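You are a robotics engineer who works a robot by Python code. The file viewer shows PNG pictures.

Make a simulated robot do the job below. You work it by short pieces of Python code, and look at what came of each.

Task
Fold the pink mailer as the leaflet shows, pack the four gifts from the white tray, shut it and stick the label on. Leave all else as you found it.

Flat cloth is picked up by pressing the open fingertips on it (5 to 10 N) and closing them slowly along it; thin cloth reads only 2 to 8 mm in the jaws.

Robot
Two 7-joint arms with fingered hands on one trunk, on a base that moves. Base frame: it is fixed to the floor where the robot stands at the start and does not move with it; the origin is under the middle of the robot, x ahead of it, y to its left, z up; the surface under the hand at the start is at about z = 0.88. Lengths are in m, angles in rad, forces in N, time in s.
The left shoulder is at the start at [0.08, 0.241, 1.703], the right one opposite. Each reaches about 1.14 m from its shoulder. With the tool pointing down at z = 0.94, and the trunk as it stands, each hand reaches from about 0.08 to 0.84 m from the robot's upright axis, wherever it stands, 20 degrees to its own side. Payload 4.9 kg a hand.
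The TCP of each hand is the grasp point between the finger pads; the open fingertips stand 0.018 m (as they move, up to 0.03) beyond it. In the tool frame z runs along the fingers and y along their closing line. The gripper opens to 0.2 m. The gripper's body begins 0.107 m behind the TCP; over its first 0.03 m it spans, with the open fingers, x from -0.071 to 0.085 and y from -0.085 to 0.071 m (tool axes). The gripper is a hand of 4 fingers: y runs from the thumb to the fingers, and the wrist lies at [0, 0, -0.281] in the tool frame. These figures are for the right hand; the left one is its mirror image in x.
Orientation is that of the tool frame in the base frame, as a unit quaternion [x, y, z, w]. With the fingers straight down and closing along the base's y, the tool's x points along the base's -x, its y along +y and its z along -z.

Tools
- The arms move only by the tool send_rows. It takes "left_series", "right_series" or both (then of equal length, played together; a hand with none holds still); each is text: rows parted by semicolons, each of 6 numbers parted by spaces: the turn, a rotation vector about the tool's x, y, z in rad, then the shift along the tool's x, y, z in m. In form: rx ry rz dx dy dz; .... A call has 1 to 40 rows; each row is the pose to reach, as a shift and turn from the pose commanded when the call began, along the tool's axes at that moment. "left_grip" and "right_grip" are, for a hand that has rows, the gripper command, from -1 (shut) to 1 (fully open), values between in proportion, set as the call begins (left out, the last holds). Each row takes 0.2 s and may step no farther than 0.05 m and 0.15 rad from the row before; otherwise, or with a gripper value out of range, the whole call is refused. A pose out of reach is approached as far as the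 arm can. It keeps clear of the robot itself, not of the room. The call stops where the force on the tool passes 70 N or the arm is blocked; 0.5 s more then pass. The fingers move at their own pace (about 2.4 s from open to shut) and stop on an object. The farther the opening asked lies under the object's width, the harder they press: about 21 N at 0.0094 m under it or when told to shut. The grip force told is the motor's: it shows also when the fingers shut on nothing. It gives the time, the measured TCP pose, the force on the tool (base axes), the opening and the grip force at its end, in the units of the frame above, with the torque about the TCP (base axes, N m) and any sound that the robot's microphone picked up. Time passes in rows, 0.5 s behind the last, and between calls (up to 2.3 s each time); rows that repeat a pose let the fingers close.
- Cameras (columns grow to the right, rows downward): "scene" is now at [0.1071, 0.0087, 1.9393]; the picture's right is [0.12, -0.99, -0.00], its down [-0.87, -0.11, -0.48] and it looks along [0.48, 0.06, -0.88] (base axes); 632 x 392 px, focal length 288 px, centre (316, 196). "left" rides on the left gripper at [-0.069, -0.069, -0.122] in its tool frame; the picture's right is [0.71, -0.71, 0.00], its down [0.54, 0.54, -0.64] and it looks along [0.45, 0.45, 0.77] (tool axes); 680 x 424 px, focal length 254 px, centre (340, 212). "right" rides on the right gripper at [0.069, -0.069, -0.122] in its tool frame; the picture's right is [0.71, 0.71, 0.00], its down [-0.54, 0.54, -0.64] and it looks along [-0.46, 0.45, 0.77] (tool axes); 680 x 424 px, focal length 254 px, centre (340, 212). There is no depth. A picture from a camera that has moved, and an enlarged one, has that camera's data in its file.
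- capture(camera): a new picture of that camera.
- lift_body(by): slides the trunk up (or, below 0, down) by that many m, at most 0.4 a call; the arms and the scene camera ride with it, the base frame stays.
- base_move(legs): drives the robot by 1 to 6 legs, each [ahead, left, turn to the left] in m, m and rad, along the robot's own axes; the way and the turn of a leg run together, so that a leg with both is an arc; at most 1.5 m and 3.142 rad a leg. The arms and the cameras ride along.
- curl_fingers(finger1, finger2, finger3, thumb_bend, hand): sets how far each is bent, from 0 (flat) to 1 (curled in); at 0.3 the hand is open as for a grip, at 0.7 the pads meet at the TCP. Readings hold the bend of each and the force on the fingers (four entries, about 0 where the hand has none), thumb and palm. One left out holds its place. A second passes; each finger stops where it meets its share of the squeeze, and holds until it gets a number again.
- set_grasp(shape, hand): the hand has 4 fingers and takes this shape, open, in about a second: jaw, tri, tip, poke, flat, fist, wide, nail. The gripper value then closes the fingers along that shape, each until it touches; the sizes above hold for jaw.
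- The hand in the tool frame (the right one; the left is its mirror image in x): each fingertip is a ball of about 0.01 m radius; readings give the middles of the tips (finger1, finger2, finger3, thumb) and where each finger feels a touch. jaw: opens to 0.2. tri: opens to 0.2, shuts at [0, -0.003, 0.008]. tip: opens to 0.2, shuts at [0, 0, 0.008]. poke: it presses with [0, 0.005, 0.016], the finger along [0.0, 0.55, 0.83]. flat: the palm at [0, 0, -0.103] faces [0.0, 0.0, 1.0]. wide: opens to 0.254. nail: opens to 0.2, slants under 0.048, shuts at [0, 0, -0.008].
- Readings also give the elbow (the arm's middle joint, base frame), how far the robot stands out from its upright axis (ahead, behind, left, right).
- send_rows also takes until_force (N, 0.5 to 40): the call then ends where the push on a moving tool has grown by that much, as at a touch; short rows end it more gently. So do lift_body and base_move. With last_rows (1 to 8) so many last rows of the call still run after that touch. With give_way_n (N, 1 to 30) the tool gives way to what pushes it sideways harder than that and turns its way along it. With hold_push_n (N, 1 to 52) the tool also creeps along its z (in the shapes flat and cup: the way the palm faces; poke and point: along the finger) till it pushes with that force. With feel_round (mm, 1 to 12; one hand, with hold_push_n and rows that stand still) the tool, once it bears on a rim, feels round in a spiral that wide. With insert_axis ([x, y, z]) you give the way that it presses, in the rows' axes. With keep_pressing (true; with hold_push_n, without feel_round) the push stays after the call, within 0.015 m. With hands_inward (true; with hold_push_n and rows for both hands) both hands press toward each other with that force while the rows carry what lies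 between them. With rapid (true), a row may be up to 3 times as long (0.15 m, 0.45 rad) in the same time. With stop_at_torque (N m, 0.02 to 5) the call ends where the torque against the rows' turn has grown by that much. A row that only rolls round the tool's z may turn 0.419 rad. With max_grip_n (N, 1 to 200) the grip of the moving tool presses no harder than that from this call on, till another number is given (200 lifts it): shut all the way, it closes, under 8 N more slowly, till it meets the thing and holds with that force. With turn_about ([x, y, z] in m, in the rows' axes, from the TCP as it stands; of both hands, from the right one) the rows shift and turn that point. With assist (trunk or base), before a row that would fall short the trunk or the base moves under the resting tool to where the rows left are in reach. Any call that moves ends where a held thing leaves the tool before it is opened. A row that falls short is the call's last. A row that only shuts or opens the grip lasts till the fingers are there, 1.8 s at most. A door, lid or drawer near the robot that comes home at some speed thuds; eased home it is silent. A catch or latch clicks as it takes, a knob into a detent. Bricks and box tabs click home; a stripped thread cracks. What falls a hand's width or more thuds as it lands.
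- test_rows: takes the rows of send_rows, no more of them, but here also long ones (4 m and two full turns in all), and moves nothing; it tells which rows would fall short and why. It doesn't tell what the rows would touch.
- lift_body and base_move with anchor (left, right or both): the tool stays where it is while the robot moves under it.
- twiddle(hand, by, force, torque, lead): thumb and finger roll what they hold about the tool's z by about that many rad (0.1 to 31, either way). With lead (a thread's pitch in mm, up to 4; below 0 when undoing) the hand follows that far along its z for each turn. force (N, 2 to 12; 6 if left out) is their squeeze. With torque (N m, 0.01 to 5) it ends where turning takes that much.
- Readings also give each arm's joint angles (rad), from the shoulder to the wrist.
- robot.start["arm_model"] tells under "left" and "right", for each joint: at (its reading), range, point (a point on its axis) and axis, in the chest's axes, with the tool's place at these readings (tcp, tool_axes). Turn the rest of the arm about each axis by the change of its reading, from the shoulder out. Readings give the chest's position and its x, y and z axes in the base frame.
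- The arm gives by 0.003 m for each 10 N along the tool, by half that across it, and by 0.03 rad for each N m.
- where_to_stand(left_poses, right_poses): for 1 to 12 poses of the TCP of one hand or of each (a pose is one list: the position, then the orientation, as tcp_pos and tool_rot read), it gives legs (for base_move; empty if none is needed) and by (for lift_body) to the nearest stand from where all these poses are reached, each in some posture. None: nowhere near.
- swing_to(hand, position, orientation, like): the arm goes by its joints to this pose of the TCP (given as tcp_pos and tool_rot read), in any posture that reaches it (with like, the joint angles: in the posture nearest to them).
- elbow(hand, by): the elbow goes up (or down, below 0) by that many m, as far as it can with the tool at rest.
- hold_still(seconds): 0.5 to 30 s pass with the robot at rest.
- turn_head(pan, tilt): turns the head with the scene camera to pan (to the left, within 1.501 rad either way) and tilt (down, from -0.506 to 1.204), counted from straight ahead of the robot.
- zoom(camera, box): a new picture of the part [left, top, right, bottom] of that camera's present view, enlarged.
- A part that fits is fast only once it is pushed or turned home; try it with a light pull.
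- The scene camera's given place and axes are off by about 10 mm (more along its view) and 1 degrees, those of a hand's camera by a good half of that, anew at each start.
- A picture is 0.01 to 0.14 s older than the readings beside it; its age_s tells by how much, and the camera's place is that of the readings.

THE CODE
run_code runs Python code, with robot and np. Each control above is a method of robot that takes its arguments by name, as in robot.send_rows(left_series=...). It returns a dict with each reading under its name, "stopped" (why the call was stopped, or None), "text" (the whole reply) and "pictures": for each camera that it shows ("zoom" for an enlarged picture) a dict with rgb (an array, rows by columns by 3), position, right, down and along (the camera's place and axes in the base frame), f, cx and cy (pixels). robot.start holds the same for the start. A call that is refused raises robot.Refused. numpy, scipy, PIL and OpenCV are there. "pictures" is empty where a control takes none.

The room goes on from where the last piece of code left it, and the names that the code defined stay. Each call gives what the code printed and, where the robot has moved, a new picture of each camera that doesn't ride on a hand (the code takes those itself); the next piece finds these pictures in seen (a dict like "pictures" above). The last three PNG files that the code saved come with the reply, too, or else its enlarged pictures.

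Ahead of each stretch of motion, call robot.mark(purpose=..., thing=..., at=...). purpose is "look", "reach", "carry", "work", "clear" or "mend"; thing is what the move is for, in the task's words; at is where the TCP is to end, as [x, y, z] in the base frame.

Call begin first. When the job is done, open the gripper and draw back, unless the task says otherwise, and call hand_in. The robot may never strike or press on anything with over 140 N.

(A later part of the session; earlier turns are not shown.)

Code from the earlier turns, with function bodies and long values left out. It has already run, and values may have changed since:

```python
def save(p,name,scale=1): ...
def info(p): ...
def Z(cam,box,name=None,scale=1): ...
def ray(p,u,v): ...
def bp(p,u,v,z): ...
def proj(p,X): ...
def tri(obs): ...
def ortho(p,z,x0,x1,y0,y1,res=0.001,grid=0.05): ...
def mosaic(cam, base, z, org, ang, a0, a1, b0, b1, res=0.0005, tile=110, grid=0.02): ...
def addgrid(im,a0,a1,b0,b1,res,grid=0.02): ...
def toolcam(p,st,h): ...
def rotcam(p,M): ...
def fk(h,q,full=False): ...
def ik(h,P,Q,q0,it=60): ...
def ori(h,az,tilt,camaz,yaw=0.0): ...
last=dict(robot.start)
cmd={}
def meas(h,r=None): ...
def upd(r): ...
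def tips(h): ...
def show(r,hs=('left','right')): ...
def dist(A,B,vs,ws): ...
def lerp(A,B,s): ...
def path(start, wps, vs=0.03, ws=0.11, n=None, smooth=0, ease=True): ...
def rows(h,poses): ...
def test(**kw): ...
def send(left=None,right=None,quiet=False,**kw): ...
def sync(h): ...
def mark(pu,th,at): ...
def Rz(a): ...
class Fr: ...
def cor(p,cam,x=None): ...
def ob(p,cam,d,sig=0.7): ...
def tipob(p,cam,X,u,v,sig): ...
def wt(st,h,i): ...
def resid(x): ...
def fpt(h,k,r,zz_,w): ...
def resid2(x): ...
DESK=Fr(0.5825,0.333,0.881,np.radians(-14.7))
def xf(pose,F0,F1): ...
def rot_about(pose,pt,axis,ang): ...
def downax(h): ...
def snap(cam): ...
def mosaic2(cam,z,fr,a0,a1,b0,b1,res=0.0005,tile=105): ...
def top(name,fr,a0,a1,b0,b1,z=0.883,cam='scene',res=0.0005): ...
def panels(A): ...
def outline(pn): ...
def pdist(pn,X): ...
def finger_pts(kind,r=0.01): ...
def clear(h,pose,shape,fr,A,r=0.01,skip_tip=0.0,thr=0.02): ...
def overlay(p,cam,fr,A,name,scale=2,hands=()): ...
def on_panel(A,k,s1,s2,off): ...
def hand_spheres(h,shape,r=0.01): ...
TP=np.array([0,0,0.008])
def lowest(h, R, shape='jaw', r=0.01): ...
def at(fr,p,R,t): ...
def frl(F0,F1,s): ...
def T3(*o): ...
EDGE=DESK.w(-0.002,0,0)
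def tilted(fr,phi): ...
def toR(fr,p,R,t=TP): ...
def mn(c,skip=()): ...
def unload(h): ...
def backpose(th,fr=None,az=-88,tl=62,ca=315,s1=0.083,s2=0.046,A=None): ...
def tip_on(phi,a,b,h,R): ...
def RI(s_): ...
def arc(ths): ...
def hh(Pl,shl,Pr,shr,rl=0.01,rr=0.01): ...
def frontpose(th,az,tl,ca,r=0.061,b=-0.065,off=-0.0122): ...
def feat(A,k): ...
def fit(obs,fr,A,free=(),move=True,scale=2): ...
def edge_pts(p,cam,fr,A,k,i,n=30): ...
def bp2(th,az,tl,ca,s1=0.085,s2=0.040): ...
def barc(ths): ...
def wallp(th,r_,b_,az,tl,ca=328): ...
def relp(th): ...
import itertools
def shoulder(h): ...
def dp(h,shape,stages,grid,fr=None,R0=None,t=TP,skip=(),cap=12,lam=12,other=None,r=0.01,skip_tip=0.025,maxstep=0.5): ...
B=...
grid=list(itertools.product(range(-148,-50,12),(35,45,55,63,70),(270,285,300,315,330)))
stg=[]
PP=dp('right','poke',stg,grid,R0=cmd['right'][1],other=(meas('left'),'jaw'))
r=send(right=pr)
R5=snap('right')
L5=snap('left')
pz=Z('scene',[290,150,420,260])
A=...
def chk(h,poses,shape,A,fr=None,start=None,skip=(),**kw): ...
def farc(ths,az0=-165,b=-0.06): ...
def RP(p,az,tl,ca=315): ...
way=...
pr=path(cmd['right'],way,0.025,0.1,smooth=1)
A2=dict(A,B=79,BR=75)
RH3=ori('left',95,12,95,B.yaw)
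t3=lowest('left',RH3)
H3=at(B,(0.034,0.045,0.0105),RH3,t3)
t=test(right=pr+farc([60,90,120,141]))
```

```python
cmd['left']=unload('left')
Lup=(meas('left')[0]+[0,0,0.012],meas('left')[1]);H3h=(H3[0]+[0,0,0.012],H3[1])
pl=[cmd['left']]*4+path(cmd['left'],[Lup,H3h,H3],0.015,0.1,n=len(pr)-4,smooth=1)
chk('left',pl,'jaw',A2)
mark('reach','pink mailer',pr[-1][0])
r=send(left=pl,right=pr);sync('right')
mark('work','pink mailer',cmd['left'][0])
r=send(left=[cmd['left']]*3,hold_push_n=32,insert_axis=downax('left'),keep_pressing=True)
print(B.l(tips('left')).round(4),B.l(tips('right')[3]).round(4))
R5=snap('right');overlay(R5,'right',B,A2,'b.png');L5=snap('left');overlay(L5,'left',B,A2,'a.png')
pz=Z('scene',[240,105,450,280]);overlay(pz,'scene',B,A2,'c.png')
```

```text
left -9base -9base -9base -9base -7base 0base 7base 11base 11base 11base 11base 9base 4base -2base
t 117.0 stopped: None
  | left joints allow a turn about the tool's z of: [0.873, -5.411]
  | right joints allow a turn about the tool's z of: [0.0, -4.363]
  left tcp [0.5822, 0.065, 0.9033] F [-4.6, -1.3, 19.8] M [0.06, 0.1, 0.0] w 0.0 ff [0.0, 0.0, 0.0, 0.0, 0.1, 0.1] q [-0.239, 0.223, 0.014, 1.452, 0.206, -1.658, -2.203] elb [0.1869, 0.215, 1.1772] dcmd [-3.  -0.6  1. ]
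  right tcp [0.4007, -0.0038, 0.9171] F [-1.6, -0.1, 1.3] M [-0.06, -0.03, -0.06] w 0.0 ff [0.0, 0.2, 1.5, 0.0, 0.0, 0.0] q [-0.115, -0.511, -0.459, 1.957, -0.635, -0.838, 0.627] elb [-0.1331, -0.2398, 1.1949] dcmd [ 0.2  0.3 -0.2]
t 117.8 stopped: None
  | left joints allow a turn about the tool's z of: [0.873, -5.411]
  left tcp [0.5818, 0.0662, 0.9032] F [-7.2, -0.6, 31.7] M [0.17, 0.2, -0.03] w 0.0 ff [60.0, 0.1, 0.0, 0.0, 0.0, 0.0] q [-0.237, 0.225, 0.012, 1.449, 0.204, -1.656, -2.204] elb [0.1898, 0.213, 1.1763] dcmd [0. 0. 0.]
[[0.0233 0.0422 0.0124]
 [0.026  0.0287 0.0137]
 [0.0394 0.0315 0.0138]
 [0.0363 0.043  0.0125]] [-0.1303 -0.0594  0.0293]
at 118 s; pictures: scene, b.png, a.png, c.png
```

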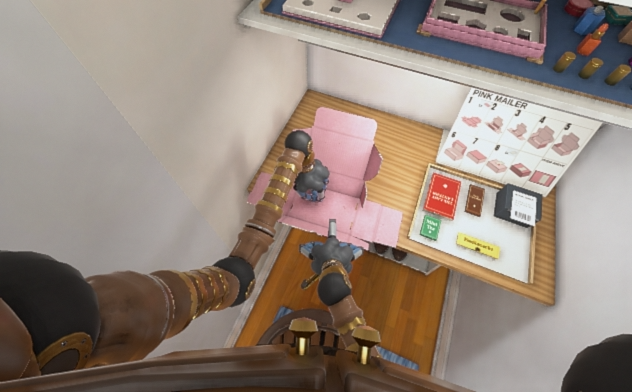

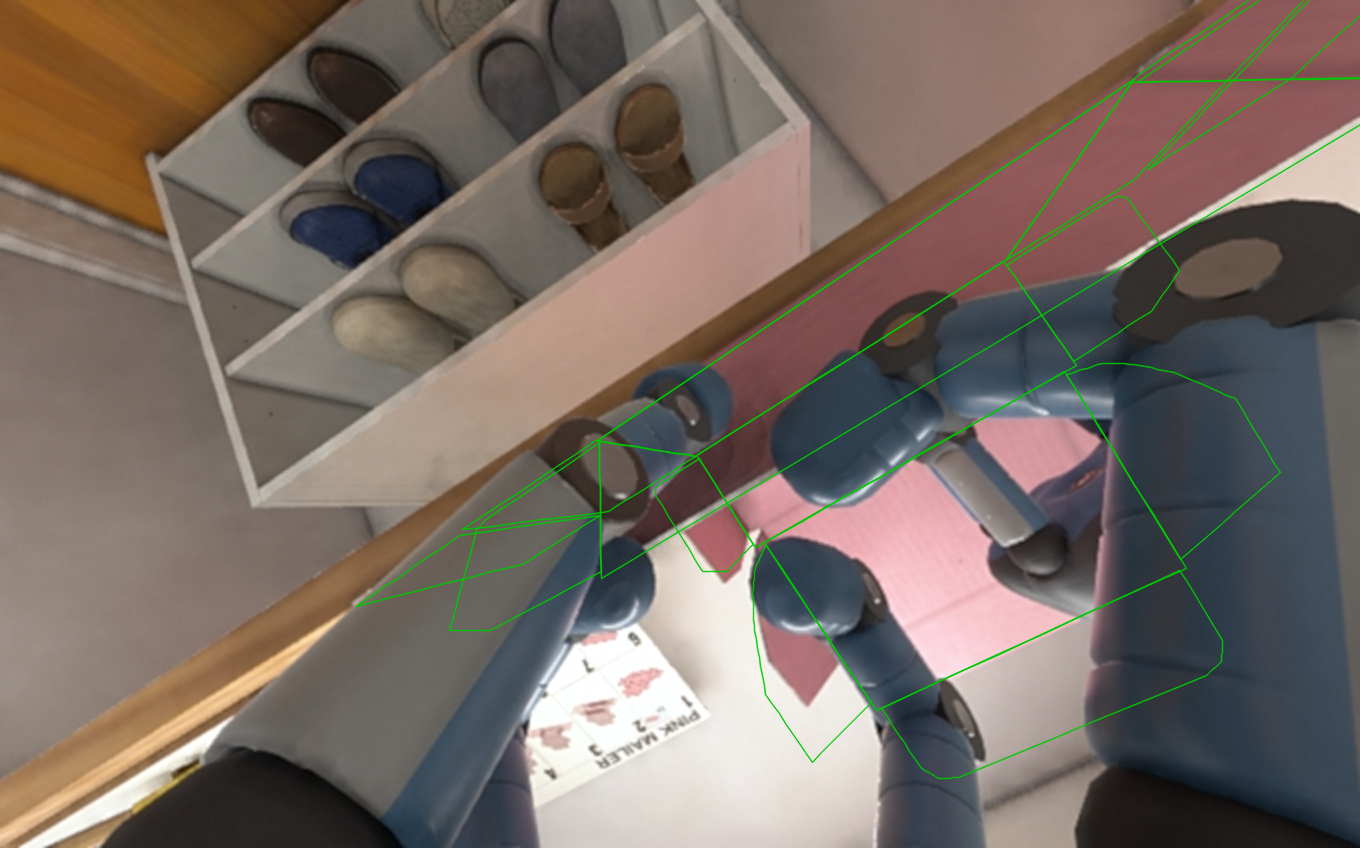

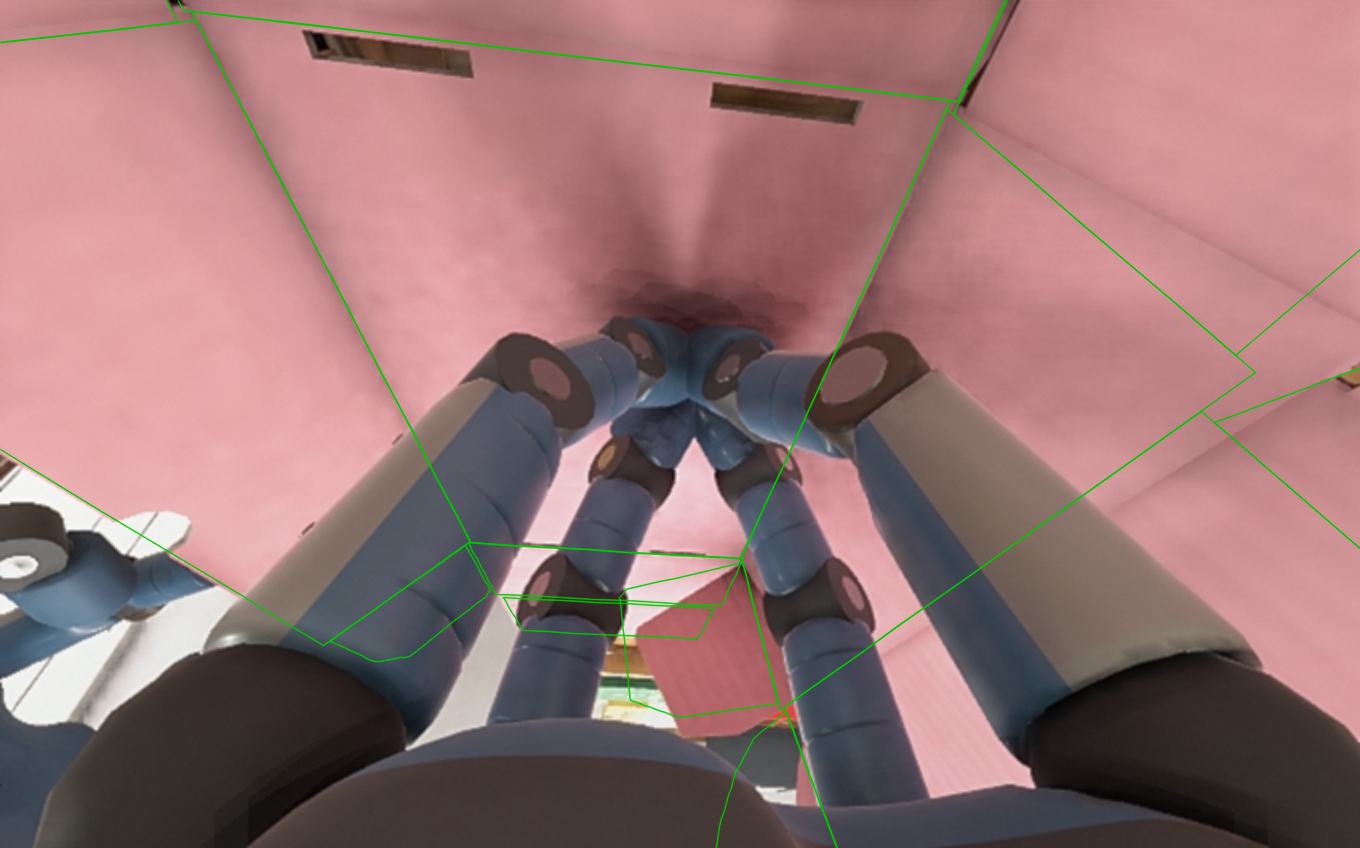

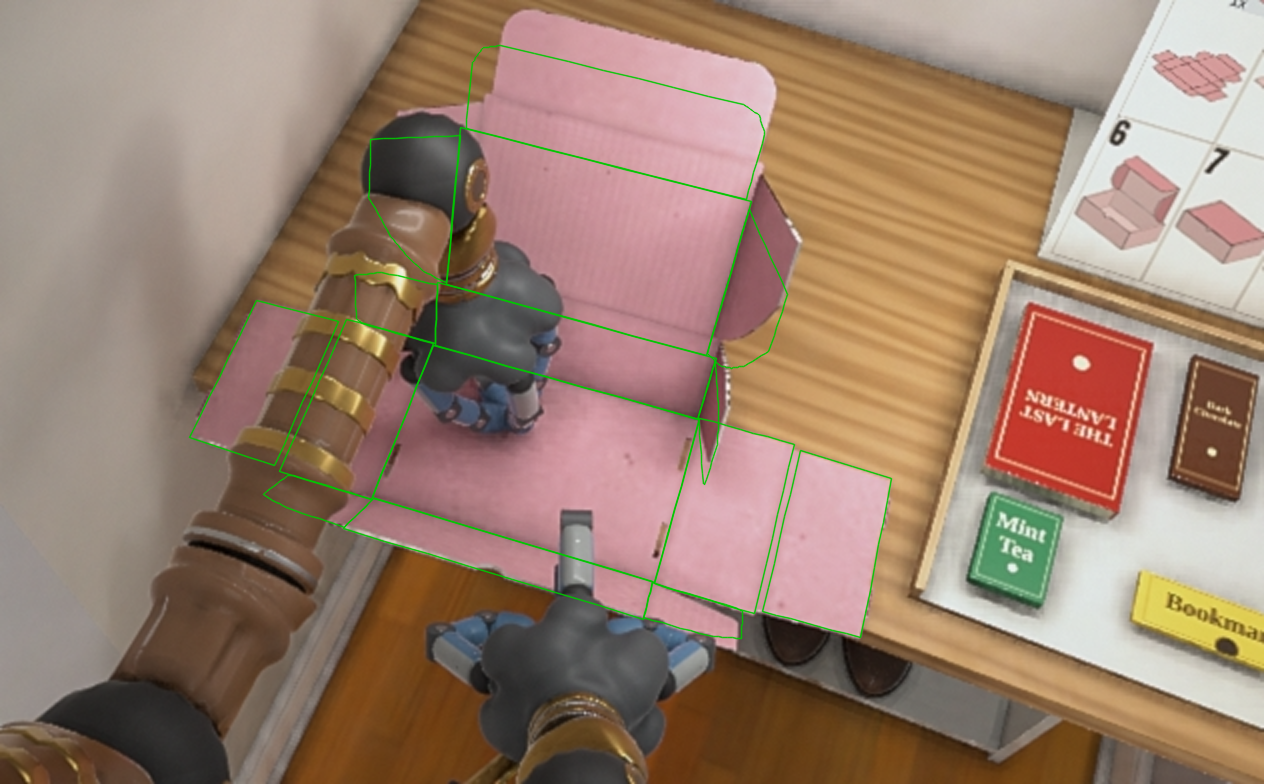

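```python
B,A=fit([(pz,'scene',{'sRB':(685,454),'sRF':(661,540),('RI',2):(891,479),('RI',1):(861,637),('lid',1):(763,164),('lid',2):(487,95),('DR',5):(801,243),('B',1):(722,342),('BR',2):(711,459)}),(L5,'left',{'sLB':(786,104),'sLF':(389,54),('BR',2):(637,627),('BR',3):(678,737)})],B,dict(A2,B=60),['B','lid','DR','BR'])
overlay(L5,'left',B,A,'a.png');overlay(pz,'scene',B,A,'c.png')
print([l for l in r['text'].split('\n') if 'touch' in l],r['right_force'],r['right_finger forces'])
```

```text
fit [ 0.0398 -0.2995  0.0015] yaw 4.3 {'B': 61.2, 'lid': -2.3, 'DR': 52.4, 'BR': 74.9} rms 1.04
['left_touch: [[-0.0048, -0.0007, 0.0124], -, -, -]'] [0.7, 0.6, -1.3] [0.0, 0.0, 0.2, 0.0, 0.0, 0.1]
at 118 s; pictures: a.png, c.png
```

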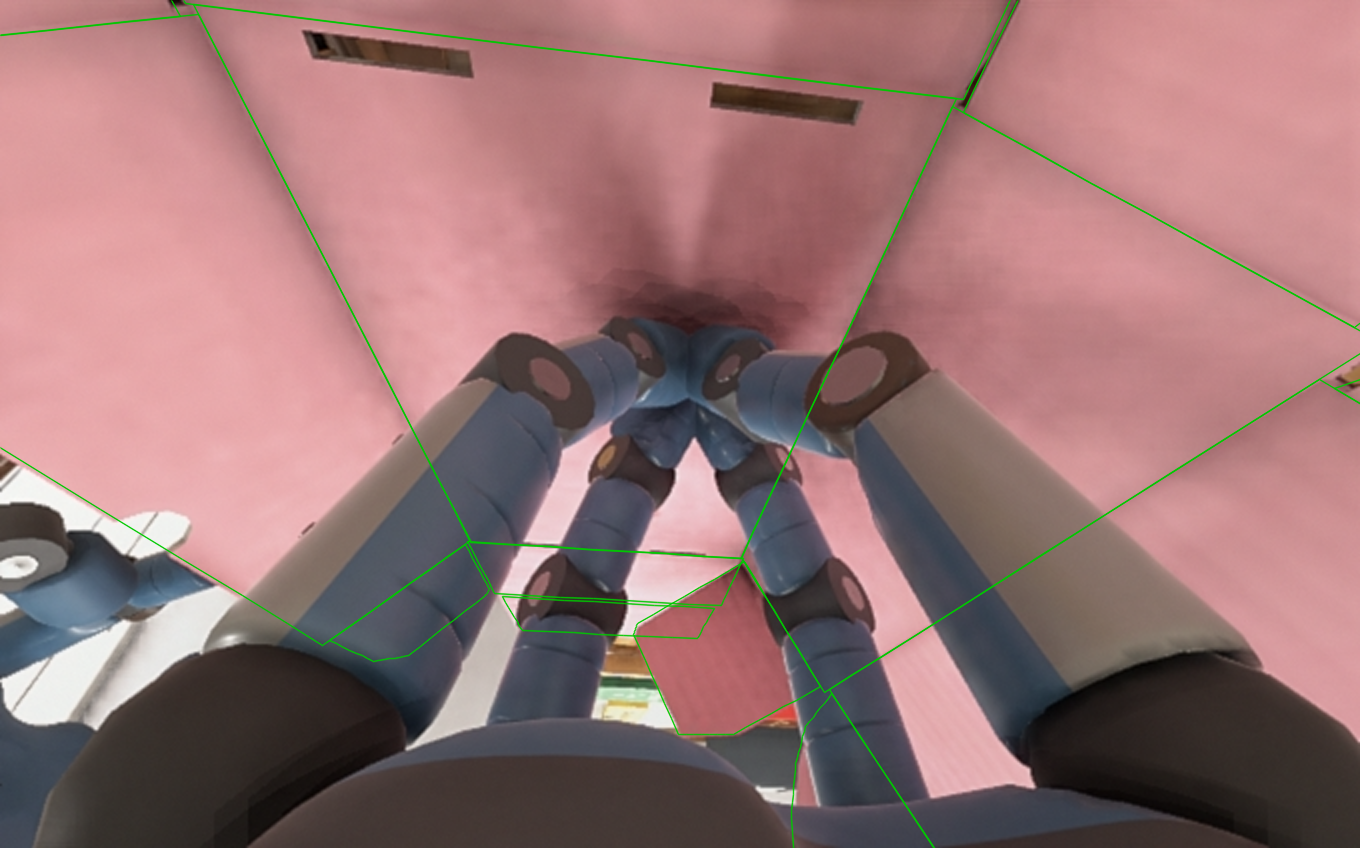

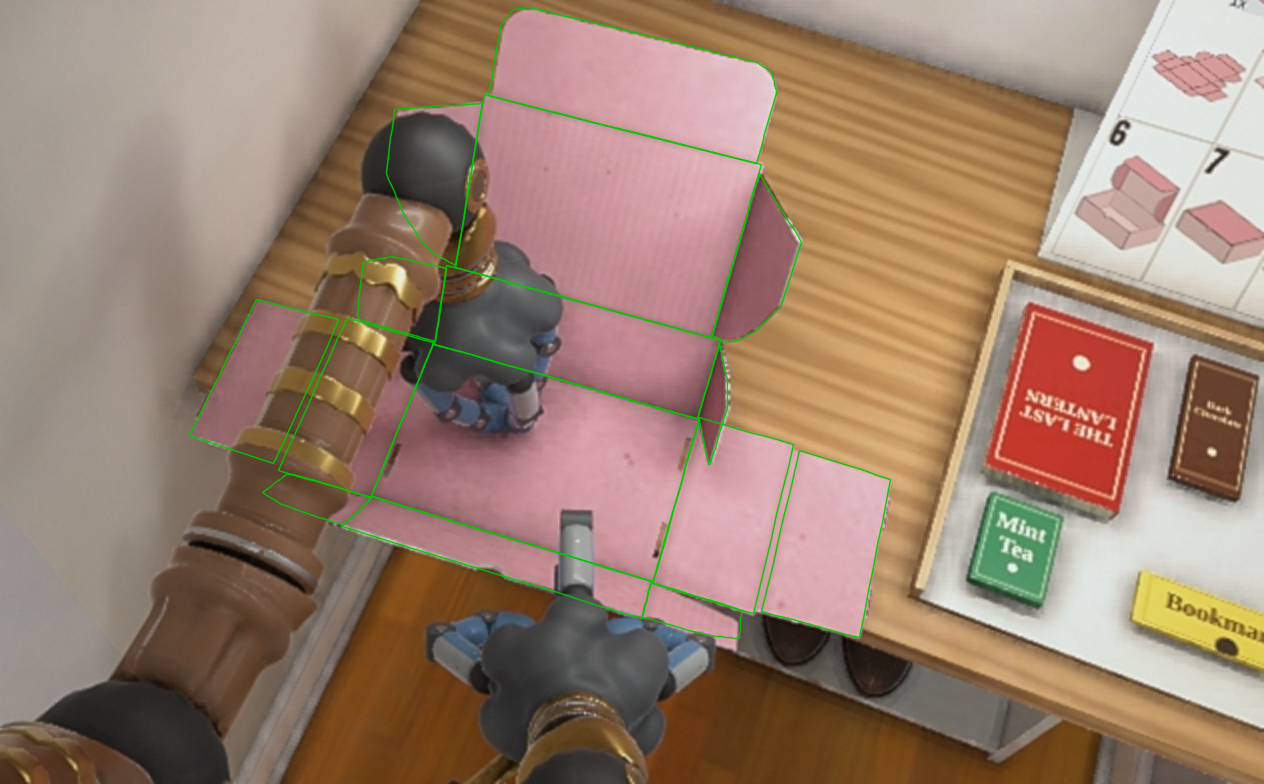

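```python
import inspect
print(A, B.__dict__)
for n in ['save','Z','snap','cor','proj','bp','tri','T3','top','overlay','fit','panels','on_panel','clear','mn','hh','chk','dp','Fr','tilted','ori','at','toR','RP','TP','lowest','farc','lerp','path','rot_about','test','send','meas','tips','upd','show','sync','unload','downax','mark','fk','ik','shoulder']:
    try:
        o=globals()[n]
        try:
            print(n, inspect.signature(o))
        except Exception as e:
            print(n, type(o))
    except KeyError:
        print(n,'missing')
Z('scene',[240,105,450,280],'z1.png',2)
```

```text
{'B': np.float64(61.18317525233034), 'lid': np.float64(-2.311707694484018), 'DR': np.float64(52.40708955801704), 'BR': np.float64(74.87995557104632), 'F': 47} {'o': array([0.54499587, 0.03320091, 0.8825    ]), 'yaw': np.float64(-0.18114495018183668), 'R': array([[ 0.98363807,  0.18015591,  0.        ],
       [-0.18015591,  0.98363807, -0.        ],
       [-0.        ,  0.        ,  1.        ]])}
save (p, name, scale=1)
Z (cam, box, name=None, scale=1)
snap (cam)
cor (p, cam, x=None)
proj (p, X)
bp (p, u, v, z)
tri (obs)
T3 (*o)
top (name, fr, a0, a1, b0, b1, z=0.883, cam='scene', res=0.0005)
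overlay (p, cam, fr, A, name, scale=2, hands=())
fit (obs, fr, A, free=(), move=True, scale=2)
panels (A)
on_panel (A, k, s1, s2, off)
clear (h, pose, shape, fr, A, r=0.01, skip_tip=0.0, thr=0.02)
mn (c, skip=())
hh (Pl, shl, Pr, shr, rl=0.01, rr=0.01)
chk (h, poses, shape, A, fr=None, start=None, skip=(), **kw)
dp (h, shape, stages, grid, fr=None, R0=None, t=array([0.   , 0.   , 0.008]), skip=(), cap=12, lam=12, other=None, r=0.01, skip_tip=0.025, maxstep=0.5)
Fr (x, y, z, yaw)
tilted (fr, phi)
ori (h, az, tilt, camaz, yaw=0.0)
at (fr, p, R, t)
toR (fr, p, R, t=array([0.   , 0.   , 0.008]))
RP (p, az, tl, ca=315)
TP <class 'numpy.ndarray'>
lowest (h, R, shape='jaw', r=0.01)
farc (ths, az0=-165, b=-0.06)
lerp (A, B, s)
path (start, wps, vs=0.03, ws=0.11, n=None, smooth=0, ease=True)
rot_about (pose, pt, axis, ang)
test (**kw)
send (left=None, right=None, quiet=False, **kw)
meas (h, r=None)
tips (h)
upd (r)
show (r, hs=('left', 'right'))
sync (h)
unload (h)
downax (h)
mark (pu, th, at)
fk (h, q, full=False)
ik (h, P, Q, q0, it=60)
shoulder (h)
at 118 s; pictures: z1.png
```

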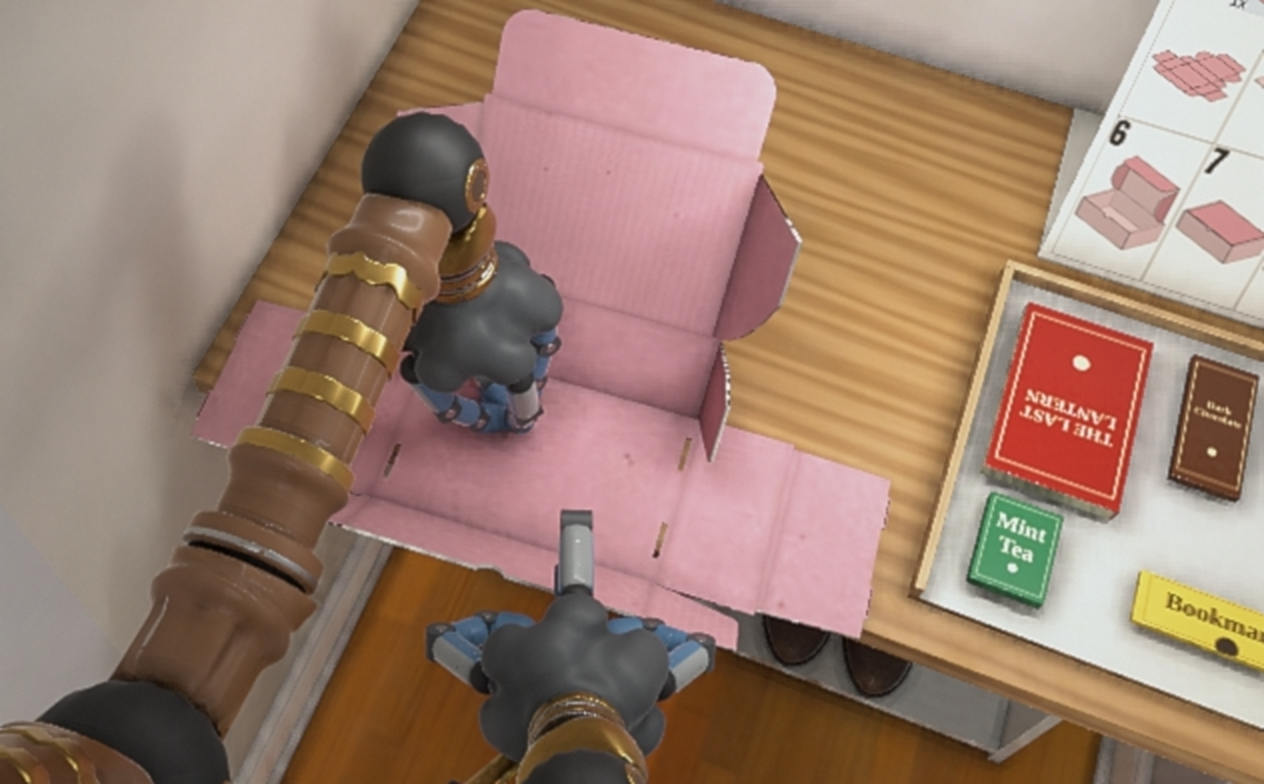

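```python
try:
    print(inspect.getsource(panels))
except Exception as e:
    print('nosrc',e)
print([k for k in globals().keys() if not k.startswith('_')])
P=panels(A)
for k,v in P.items():
    print(k, type(v))
    print(np.round(v,4) if not isinstance(v,(tuple,dict)) else v)
print(cmd)
print(last['text'] if isinstance(last,dict) and 'text' in last else last)
```

```text
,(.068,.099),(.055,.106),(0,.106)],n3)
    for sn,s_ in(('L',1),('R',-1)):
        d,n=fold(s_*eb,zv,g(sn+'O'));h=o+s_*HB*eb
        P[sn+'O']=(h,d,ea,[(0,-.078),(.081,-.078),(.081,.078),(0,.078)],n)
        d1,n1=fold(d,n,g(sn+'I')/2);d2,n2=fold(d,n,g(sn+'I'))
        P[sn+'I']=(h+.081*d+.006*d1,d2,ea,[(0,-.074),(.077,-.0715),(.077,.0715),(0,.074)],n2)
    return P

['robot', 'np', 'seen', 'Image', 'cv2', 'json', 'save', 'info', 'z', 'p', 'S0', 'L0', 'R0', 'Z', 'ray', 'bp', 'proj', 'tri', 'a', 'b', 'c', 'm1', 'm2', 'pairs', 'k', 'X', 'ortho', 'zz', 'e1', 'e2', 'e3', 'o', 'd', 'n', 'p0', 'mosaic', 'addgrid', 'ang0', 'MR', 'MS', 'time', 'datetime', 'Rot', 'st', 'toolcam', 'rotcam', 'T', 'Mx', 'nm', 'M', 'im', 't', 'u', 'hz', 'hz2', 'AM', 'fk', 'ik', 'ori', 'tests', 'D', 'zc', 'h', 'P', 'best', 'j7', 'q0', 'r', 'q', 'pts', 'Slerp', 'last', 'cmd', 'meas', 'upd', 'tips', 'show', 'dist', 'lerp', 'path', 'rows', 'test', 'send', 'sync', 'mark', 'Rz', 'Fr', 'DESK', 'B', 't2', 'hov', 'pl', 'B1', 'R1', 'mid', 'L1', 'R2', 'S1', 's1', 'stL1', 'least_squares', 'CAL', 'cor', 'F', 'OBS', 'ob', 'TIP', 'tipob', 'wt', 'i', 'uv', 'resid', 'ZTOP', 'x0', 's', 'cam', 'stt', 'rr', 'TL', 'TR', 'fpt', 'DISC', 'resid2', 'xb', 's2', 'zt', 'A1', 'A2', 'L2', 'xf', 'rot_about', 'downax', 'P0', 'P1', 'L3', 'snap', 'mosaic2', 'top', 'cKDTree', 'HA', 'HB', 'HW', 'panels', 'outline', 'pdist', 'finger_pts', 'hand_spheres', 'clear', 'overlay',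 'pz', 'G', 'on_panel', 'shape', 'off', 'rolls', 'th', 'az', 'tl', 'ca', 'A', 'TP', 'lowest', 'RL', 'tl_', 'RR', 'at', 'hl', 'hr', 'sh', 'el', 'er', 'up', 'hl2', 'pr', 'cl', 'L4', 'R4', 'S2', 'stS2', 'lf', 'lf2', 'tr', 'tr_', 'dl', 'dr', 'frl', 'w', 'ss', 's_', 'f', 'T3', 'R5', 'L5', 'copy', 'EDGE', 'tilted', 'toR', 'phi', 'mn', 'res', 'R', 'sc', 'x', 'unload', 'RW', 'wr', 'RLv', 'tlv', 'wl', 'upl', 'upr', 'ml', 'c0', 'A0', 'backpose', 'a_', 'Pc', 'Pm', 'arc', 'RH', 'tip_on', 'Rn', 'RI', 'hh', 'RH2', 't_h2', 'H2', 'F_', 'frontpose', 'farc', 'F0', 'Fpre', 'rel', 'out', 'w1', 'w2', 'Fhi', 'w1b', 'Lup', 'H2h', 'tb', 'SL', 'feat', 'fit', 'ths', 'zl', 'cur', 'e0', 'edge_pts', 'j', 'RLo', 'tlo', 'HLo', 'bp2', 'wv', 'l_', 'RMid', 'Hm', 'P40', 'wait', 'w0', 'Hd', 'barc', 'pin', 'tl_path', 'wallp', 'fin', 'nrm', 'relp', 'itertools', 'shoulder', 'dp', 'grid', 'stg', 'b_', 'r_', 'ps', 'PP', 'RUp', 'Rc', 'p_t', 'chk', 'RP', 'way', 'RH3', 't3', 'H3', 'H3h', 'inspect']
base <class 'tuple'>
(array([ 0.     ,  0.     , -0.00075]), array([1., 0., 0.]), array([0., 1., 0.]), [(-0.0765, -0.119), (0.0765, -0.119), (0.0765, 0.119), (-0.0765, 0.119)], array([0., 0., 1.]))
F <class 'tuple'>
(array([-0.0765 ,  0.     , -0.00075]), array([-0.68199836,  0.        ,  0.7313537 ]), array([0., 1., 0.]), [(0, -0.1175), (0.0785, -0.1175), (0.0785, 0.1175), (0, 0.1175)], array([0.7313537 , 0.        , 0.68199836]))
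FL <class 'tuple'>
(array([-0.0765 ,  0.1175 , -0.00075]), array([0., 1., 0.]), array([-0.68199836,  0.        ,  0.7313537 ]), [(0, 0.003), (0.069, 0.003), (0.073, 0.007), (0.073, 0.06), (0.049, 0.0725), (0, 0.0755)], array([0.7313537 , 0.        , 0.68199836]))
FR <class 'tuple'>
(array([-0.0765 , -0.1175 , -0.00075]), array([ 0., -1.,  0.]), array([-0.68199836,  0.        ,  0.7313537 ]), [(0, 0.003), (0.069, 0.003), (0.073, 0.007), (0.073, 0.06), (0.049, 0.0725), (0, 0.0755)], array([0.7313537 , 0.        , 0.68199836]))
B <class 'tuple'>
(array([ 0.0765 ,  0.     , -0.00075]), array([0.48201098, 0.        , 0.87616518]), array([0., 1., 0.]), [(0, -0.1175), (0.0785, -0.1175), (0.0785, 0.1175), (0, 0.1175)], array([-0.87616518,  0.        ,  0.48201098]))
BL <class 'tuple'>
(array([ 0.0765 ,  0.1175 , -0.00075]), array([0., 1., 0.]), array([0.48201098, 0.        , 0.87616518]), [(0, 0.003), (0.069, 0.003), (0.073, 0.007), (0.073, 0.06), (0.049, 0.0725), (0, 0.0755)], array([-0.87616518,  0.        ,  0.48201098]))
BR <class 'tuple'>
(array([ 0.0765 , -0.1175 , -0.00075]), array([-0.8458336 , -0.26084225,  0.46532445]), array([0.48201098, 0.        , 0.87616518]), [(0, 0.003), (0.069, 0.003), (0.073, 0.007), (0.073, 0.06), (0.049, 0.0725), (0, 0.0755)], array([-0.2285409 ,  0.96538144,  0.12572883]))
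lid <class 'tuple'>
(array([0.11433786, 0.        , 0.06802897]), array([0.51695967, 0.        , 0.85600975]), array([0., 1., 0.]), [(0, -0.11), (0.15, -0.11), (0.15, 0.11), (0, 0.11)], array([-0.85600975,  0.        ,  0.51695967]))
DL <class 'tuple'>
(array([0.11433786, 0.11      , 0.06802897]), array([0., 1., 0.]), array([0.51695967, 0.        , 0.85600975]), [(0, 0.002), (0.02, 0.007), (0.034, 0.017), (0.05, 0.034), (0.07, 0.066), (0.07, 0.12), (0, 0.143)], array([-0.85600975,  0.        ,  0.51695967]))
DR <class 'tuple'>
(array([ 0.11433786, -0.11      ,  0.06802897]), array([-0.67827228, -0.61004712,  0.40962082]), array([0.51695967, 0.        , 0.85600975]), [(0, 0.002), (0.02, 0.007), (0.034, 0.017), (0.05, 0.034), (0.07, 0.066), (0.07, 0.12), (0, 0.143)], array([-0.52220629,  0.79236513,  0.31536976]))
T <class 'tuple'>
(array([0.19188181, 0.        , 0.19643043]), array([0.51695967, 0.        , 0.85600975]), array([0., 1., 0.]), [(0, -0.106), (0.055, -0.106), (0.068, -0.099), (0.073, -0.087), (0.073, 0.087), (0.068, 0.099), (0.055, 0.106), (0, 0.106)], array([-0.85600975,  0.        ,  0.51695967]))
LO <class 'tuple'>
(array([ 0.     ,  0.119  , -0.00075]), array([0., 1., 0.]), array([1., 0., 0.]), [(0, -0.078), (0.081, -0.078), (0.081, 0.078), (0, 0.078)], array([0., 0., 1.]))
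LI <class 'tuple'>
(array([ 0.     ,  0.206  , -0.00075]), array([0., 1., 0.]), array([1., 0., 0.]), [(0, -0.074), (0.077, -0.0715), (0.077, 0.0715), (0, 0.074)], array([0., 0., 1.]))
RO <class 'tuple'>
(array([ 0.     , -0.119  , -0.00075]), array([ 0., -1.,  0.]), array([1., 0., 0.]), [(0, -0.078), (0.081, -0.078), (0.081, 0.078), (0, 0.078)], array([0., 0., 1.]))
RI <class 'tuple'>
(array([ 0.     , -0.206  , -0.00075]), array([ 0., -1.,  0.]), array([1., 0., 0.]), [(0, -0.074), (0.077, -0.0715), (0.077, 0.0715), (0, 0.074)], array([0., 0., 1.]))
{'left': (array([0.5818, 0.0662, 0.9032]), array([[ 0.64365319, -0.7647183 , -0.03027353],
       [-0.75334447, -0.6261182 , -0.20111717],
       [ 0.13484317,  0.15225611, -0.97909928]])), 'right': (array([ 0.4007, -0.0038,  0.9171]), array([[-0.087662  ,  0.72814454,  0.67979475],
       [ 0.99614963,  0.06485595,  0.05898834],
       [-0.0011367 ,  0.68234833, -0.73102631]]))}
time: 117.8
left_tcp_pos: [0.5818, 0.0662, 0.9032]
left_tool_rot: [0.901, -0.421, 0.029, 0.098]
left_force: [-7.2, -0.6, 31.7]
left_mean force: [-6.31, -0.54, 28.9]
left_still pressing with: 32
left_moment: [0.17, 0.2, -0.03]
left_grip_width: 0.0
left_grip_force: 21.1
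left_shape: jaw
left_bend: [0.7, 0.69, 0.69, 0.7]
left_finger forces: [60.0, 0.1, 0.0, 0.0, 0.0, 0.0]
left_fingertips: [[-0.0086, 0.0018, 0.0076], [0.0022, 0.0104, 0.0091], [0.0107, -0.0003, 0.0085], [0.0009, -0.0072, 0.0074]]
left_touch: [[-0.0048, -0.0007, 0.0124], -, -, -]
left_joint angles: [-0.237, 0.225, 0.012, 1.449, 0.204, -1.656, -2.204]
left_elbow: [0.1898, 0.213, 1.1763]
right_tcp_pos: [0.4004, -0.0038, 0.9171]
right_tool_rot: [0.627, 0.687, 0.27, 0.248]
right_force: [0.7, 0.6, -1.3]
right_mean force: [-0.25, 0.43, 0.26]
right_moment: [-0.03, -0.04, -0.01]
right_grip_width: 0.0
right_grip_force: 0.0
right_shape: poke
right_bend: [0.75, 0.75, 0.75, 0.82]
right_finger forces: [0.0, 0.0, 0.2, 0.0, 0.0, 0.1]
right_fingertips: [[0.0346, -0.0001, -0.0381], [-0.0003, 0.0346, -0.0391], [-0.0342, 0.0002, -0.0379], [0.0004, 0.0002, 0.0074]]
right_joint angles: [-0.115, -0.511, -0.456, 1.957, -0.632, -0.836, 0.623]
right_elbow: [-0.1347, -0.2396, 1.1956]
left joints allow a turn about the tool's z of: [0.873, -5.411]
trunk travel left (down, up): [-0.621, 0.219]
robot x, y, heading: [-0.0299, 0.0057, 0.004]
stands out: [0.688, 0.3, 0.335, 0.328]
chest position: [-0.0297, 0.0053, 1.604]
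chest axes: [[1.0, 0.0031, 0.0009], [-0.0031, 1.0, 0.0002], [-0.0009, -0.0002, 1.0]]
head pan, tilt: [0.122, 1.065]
at 118 s; pictures: none, as the robot has not moved
```

```python
ps_=Z('scene',[300,190,410,260])
overlay(ps_,'scene',B,A,'o1.png')
pr=snap('right');overlay(pr,'right',B,A,'o2.png')
for b_ in(-.12,-.16,-.2,-.256,-.283):
    print(b_,DESK.l(B.w(np.array([-.072,b_,0]))).round(4))
print(EDGE)
```

```text
-0.12 [-0.023  -0.4246  0.0015]
-0.16 [-0.0199 -0.4645  0.0015]
-0.2 [-0.0169 -0.5044  0.0015]
-0.256 [-0.0127 -0.5602  0.0015]
-0.283 [-0.0107 -0.5871  0.0015]
[0.58056546 0.33350752 0.881     ]
at 118 s; pictures: o1.png, o2.png
```

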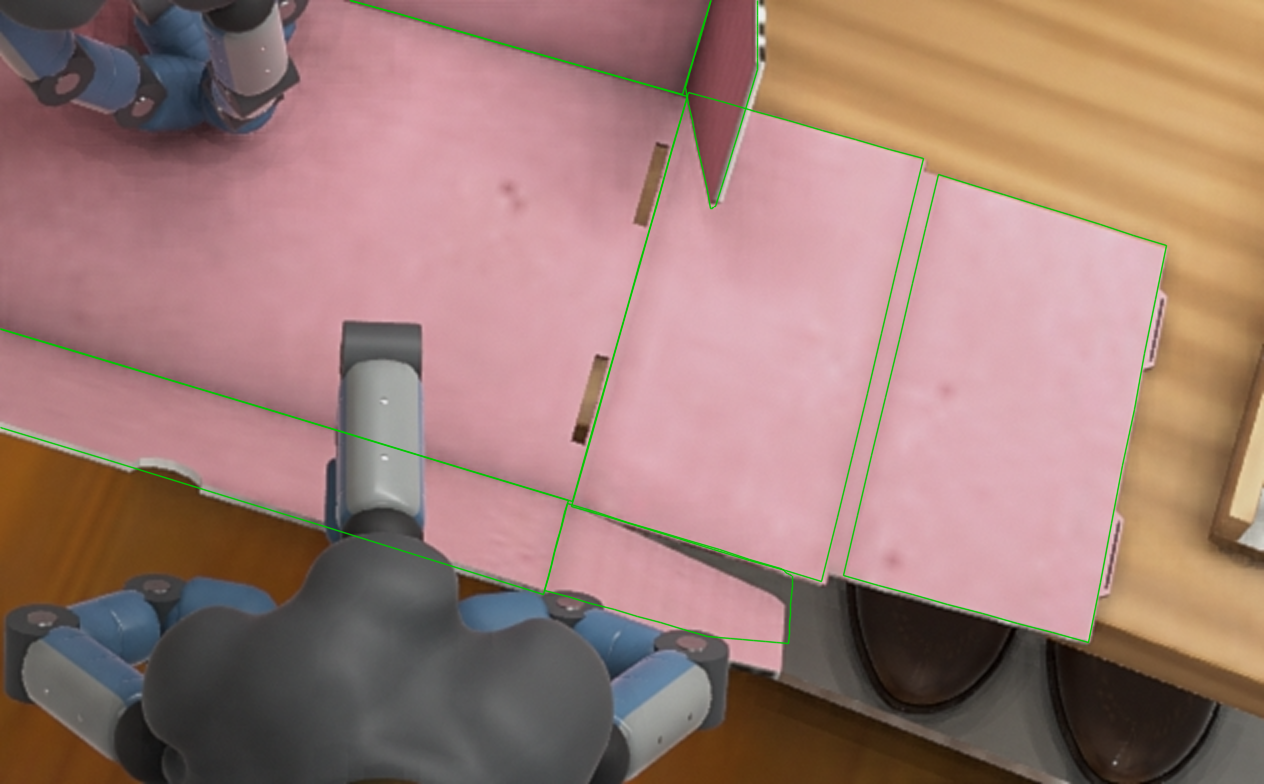

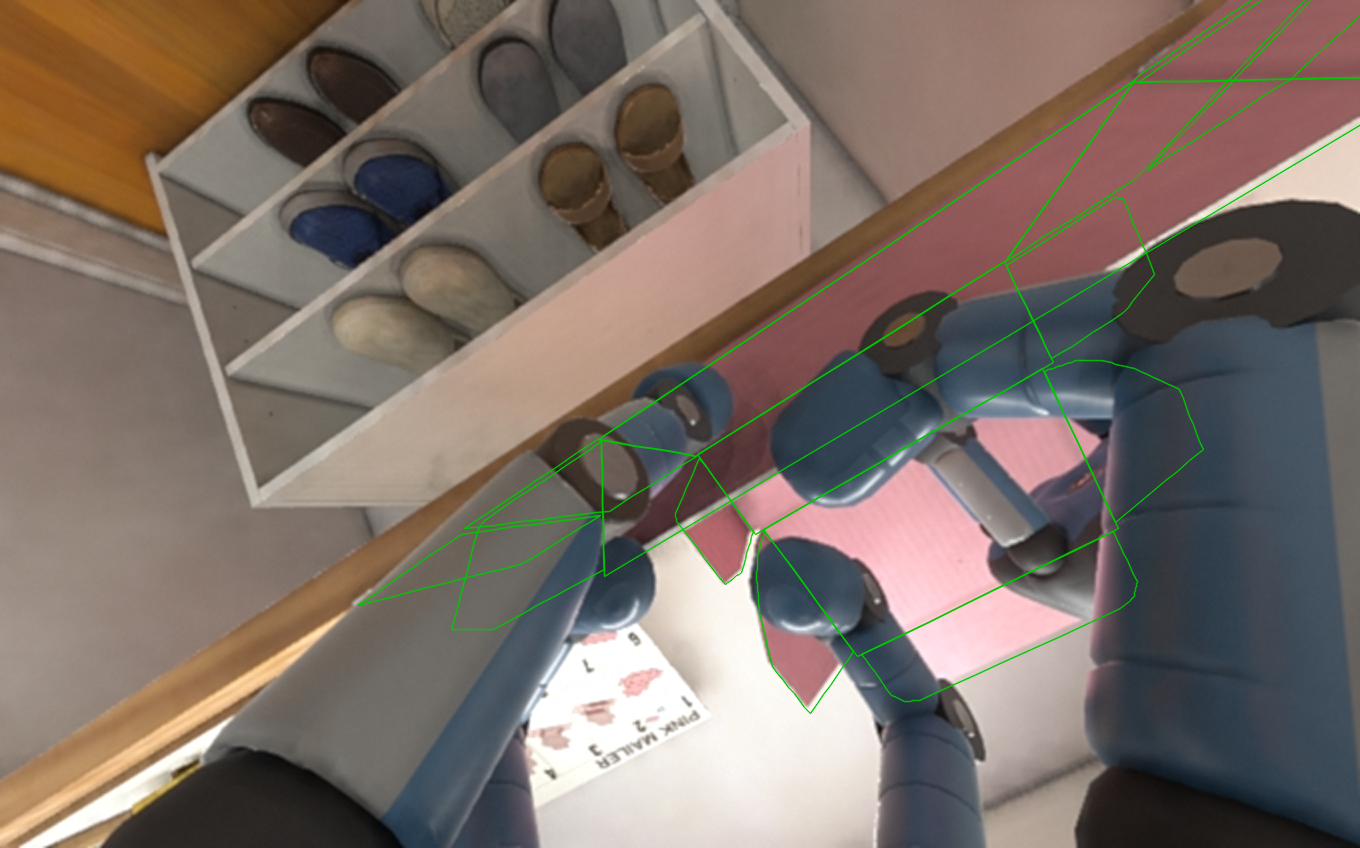

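```python
A['FR']=-10;A['FL']=-9;A['BL']=-9
q=cor(ps_,'scene')
for uv in[(1100,622),(1262,672),(1090,641)]:
    print(DESK.l(bp(q,uv[0]/2,uv[1]/2,0.881)).round(4))
res=[]
for a_ in(-.01,-.02,-.03):
  for az in(90,100,110,120,135):
    for tl in(25,30,35,40):
      for ca in(-20,0,20):
        R=ori('left',az,tl,az+ca,B.yaw);t,_=None,None
        lo=lowest('left',R)
        t=lo if not isinstance(lo,tuple) else lo[0]
        P=toR(B,(a_,-.152,0.014),R)
        c=clear('left',P,'jaw',B,dict(A,RI=105),skip_tip=0.0,thr=0.03)
        res.append((mn(c,('RO','base','desk')),a_,az,tl,ca,c))
res.sort(key=lambda x:-x[0])
for x in res[:12]:print(x)
print(meas('left'),B.l(meas('left')[0]))
```

```text
[-0.0022 -0.5891  0.    ]
[ 0.0013 -0.6397  0.    ]
[-0.0093 -0.5878  0.    ]
(19, -0.03, 90, 35, 0, {'base': 10, 'F': 23, 'FR': 25, 'BR': 19, 'RO': -2, 'RI': 23, 'desk': -1})
(19, -0.03, 100, 35, -20, {'base': 7, 'F': 21, 'FR': 24, 'BR': 19, 'RO': -3, 'RI': 19, 'desk': -2})
(18, -0.03, 90, 40, 0, {'base': 8, 'F': 19, 'FR': 23, 'BR': 18, 'RO': -3, 'RI': 28, 'desk': -1})
(17, -0.02, 110, 35, -20, {'base': 9, 'F': 20, 'FR': 26, 'BR': 17, 'RO': -3, 'RI': 18, 'desk': -2})
(17, -0.03, 90, 30, 0, {'base': 12, 'F': 27, 'FR': 27, 'BR': 21, 'RO': -2, 'RI': 17, 'desk': 0})
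(16, -0.03, 100, 35, 0, {'base': 9, 'F': 16, 'FR': 20, 'BR': 19, 'RO': -2, 'RI': 16, 'desk': -1})
(16, -0.03, 100, 40, -20, {'base': 5, 'F': 16, 'FR': 22, 'BR': 21, 'RO': -4, 'RI': 24, 'desk': -2})
(15, -0.02, 110, 40, -20, {'base': 6, 'F': 15, 'FR': 23, 'BR': 18, 'RO': -4, 'RI': 23, 'desk': -2})
(13, -0.02, 90, 30, 0, {'base': 12, 'BR': 13, 'RO': -2, 'RI': 17, 'desk': 0})
(13, -0.02, 110, 30, -20, {'base': 11, 'F': 25, 'FR': 29, 'BR': 15, 'RO': -3, 'RI': 13, 'desk': -1})
(13, -0.03, 90, 40, -20, {'base': 4, 'F': 25, 'FR': 28, 'BR': 13, 'RO': -4, 'RI': 21, 'desk': -2})
(13, -0.03, 100, 30, -20, {'base': 10, 'F': 25, 'FR': 26, 'BR': 18, 'RO': -3, 'RI': 13, 'desk': -1})
(array([0.5818, 0.0662, 0.9032]), array([[ 0.64365319, -0.7647183 , -0.03027353],
       [-0.75334447, -0.6261182 , -0.20111717],
       [ 0.13484317,  0.15225611, -0.97909928]])) [0.03025696 0.03908964 0.0207    ]
at 118 s; pictures: none, as the robot has not moved
```

```python
RLs=ori('left',90,35,90,B.yaw);tLs=lowest('left',RLs)
HS=toR(B,(-.025,-.150,0.0135),RLs,tLs)
def aedge(b_):  # B a-coordinate of the desk's front face at b
    d0=DESK.l(B.w(np.array([0,b_,0.])))[0];return (-0.001-d0)/np.cos(B.yaw-DESK.yaw)
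s1=0.035;bb=-.206-s1;ae=aedge(bb);print(ae)
A1_=dict(A)
stg=[((-.150,-.10,0.028),A),((-.150,-.17,0.015),A),((-.125,-.23,-0.008),A),((-.100,bb,-0.017),A),((ae-.016,bb,-0.017),A)]
for rho,s2 in((12,ae-.016),(22,ae-.012),(35,-.062),(50,-.052),(70,-.05),(90,-.05),(108,-.05)):
    s_=np.interp(rho,[0,35,108],[s1,s1+.005,.052])
    stg.append((on_panel(dict(A,RI=rho),'RI',s_,s2,-0.0115),dict(A,RI=rho)))
grid=[(az,tl,ca) for az in(-180,-170,-160,-150,-140,-130,-120,-110) for tl in(25,32,39,46,53,60) for ca in(285,300,315,330,345)]
PP=dp('right','poke',stg,grid,R0=cmd['right'][1],other=(HS,'jaw'),skip_tip=0.018,maxstep=0.35)
for s_,p_ in zip(stg,PP):print(np.round(s_[0],3),clear('right',p_,'poke',B,s_[1],thr=.015),hh(HS,'jaw',p_,'poke'))
```

```text
-0.05912656360676504
[((-160, 46, 315), 27), ((-160, 46, 315), 30), ((-160, 46, 315), 30), ((-160, 53, 315), 30), ((-160, 60, 315), 12), ((-150, 60, 315), 10), ((-150, 60, 315), 10), ((-140, 53, 315), 6), ((-140, 53, 315), 8), ((-140, 53, 315), 11), ((-140, 53, 315), 14), ((-140, 53, 315), 14)]
[-0.15  -0.1    0.028] {'FR': 14} 32
[-0.15  -0.17   0.015] {} 53
[-0.125 -0.23  -0.008] {} 65
[-0.1   -0.241 -0.017] {} 72
[-0.075 -0.241 -0.017] {'FR': 12, 'RI': 4, 'desk': 5} 69
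[-0.075 -0.244 -0.004] {'FR': 15, 'RI': -1, 'desk': 5} 73
[-0.071 -0.246  0.004] {'FR': 10, 'RI': -1, 'desk': 2} 70
[-0.062 -0.245  0.015] {'RI': -1, 'desk': 4, 'tray': 6} 65
[-0.052 -0.242  0.027] {'RI': -1, 'tray': 12} 59
[-0.05  -0.231  0.042] {'RI': -1} 50
[-0.05  -0.216  0.053] {'RI': -1} 35
[-0.05  -0.198  0.057] {'RI': -1} 19
at 118 s; pictures: none, as the robot has not moved
```

```python
def rip(rho,s2,az,tl):
    s_=np.interp(rho,[0,35,108],[s1,s1+.003,.052])
    return RP(on_panel(dict(A,RI=rho),'RI',s_,s2,-0.0115),az,tl)
app=[RP((-.150,-.10,0.028),-163,47),RP((-.148,-.17,0.015),-160,48),RP((-.122,-.23,-0.010),-156,52),RP((-.098,bb,-0.017),-154,55),RP((ae-.0165,bb,-0.017),-153,56)]
tab=[(10,ae-.0165,-152,56),(22,ae-.0145,-150,56),(35,-.064,-147,55),(50,-.053,-145,54),(70,-.05,-143,53),(90,-.05,-141,53),(108,-.05,-140,53)]
arcRI=[rip(*x) for x in tab]
chk('right',app,'poke',A)
for x,p_ in zip(tab,arcRI):print(x[0],clear('right',p_,'poke',B,dict(A,RI=x[0]),thr=.015),hh(HS,'jaw',p_,'poke'))
Lw=[toR(B,(.022,.025,0.032),ori('left',95,16,93,B.yaw),tLs),toR(B,(-.018,-.06,0.034),ori('left',92,26,91,B.yaw),tLs),toR(B,(-.025,-.135,0.028),RLs,tLs),HS]
sync('left')
chk('left',Lw,'jaw',A)
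N=14
lp=path(cmd['left'],Lw,n=N,smooth=1);rp=path(cmd['right'],app,n=N,smooth=1)
print([hh(a_,'jaw',b_,'poke') for a_,b_ in zip(lp,rp)])
chk('left',lp,'jaw',A);chk('right',rp,'poke',A)
test(left=lp+[lp[-1]]*len(arcRI),right=rp+[rp[-1]]*len(arcRI))
r=test(right=rp+arcRI)
```

```text
right 5FR 19FR 16FR 17RI 4RI
10 {'FR': 10, 'RI': -1, 'desk': 5} 68
22 {'FR': 8, 'RI': -1, 'desk': 4} 69
35 {'FR': 7, 'RI': -1, 'desk': 4, 'tray': 14} 64
50 {'FR': 13, 'RI': -1, 'tray': 13} 58
70 {'RI': -1} 49
90 {'RI': -1} 35
108 {'RI': -1} 19
left 5base 20base 16RO 1RO
[110, 117, 120, 120, 117, 115, 112, 109, 106, 103, 98, 88, 76, 66]
left 1base 8base 16base 20base 21base 21base 21base 21base 20base 19base 18RO 14RO 8RO 1RO
right 2FR 7FR 12FR 17FR 21FR 20FR 18FR 16FR 15FR 20FR 28FR 19RI 8RI 4RI
every row is in reach
left fingertips at the last pose, as now bent (base frame): [[0.486, -0.11, 0.885], [0.485, -0.122, 0.891], [0.499, -0.123, 0.891], [0.498, -0.112, 0.885]]
right fingertips at the last pose, as now bent (base frame): [[0.381, -0.169, 0.892], [0.408, -0.197, 0.921], [0.4, -0.235, 0.892], [0.427, -0.191, 0.866]]
every row is in reach
right fingertips at the last pose, as now bent (base frame): [[0.411, -0.142, 0.968], [0.446, -0.162, 0.997], [0.445, -0.202, 0.968], [0.46, -0.154, 0.94]]
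at 118 s; pictures: scene
```

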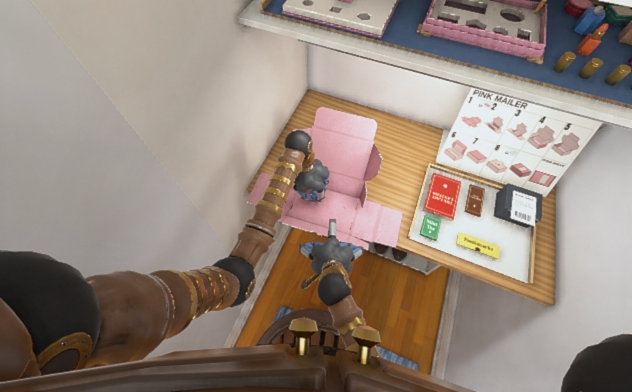

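```python
cmd['left']=unload('left')
app2=[RP((-.148,-.075,0.026),-164,47),RP((-.158,-.12,0.020),-162,47)]+app[1:]
HSh=(HS[0]+np.array([0,0,0.002]),HS[1])
lp=path(cmd['left'],Lw[:-1]+[HSh],n=N,smooth=1);rp=path(cmd['right'],app2,n=N,smooth=1)
chk('left',lp,'jaw',A);chk('right',rp,'poke',A)
mark('reach','pink mailer: right inner wall, to crease it',rp[-1][0])
r=send(left=lp,right=rp)
mark('work','pink mailer: hold the side panel down',HS[0])
r=send(left=[cmd['left']]*6,hold_push_n=28,insert_axis=downax('left'),keep_pressing=True)
print(B.l(tips('left')).round(4),B.l(tips('right')).round(4))
pr=snap('right');overlay(pr,'right',B,A,'o2.png')
ps_=Z('scene',[280,160,430,260]);overlay(ps_,'scene',B,A,'o1.png')
```

```text
left -8base 1base 12base 18base 21base 21base 21base 21base 21base 19base 18base 15RO 9RO 3RO
right 3FR 10FR 16FR 20FR 25F 24FR 20FR 16FR 15FR 19FR 28FR 19RI 8RI 4RI
t 121.7 stopped: None
  | left joints allow a turn about the tool's z of: [0.873, -5.236]
  | right joints allow a turn about the tool's z of: [3.142, -4.887]
  left tcp [0.492, -0.1108, 0.9048] F [0.8, 0.5, -0.8] M [-0.01, 0.0, -0.01] w 0.0 ff [0.1, 0.1, 0.0, 0.0, 0.0, 0.1] q [-0.358, 0.124, -0.051, 1.48, 0.604, -1.47, -2.15] elb [0.1404, 0.2101, 1.164] dcmd [-1.2  0.2 -3.8]
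  right tcp [0.4193, -0.1928, 0.8699] F [-0.4, -0.2, 0.9] M [0.01, 0.03, -0.01] w 0.0 ff [0.0, 0.0, 0.0, 0.0, 0.0, 0.0] q [-0.625, -0.677, 0.227, 1.822, -0.276, -0.201, 0.476] elb [-0.1447, -0.3887, 1.2317] dcmd [-1.5 -0.7 -0.1]
t 123.1 stopped: None
  | left joints allow a turn about the tool's z of: [0.873, -5.236]
  left tcp [0.4956, -0.1106, 0.9033] F [-2.8, 2.1, 27.6] M [-0.07, 0.12, -0.02] w 0.0 ff [0.0, 0.1, 0.0, 0.0, 0.0, 0.1] q [-0.354, 0.129, -0.049, 1.461, 0.614, -1.459, -2.168] elb [0.1408, 0.2097, 1.1622] dcmd [0. 0. 0.]
[[-0.031  -0.1512  0.0124]
 [-0.0279 -0.1635  0.0172]
 [-0.0154 -0.1624  0.0184]
 [-0.0193 -0.1507  0.0121]] [[-0.1278 -0.2279  0.0093]
 [-0.0955 -0.2505  0.0388]
 [-0.0962 -0.289   0.0097]
 [-0.0784 -0.2411 -0.0157]]
at 123 s; pictures: scene, o2.png, o1.png
```

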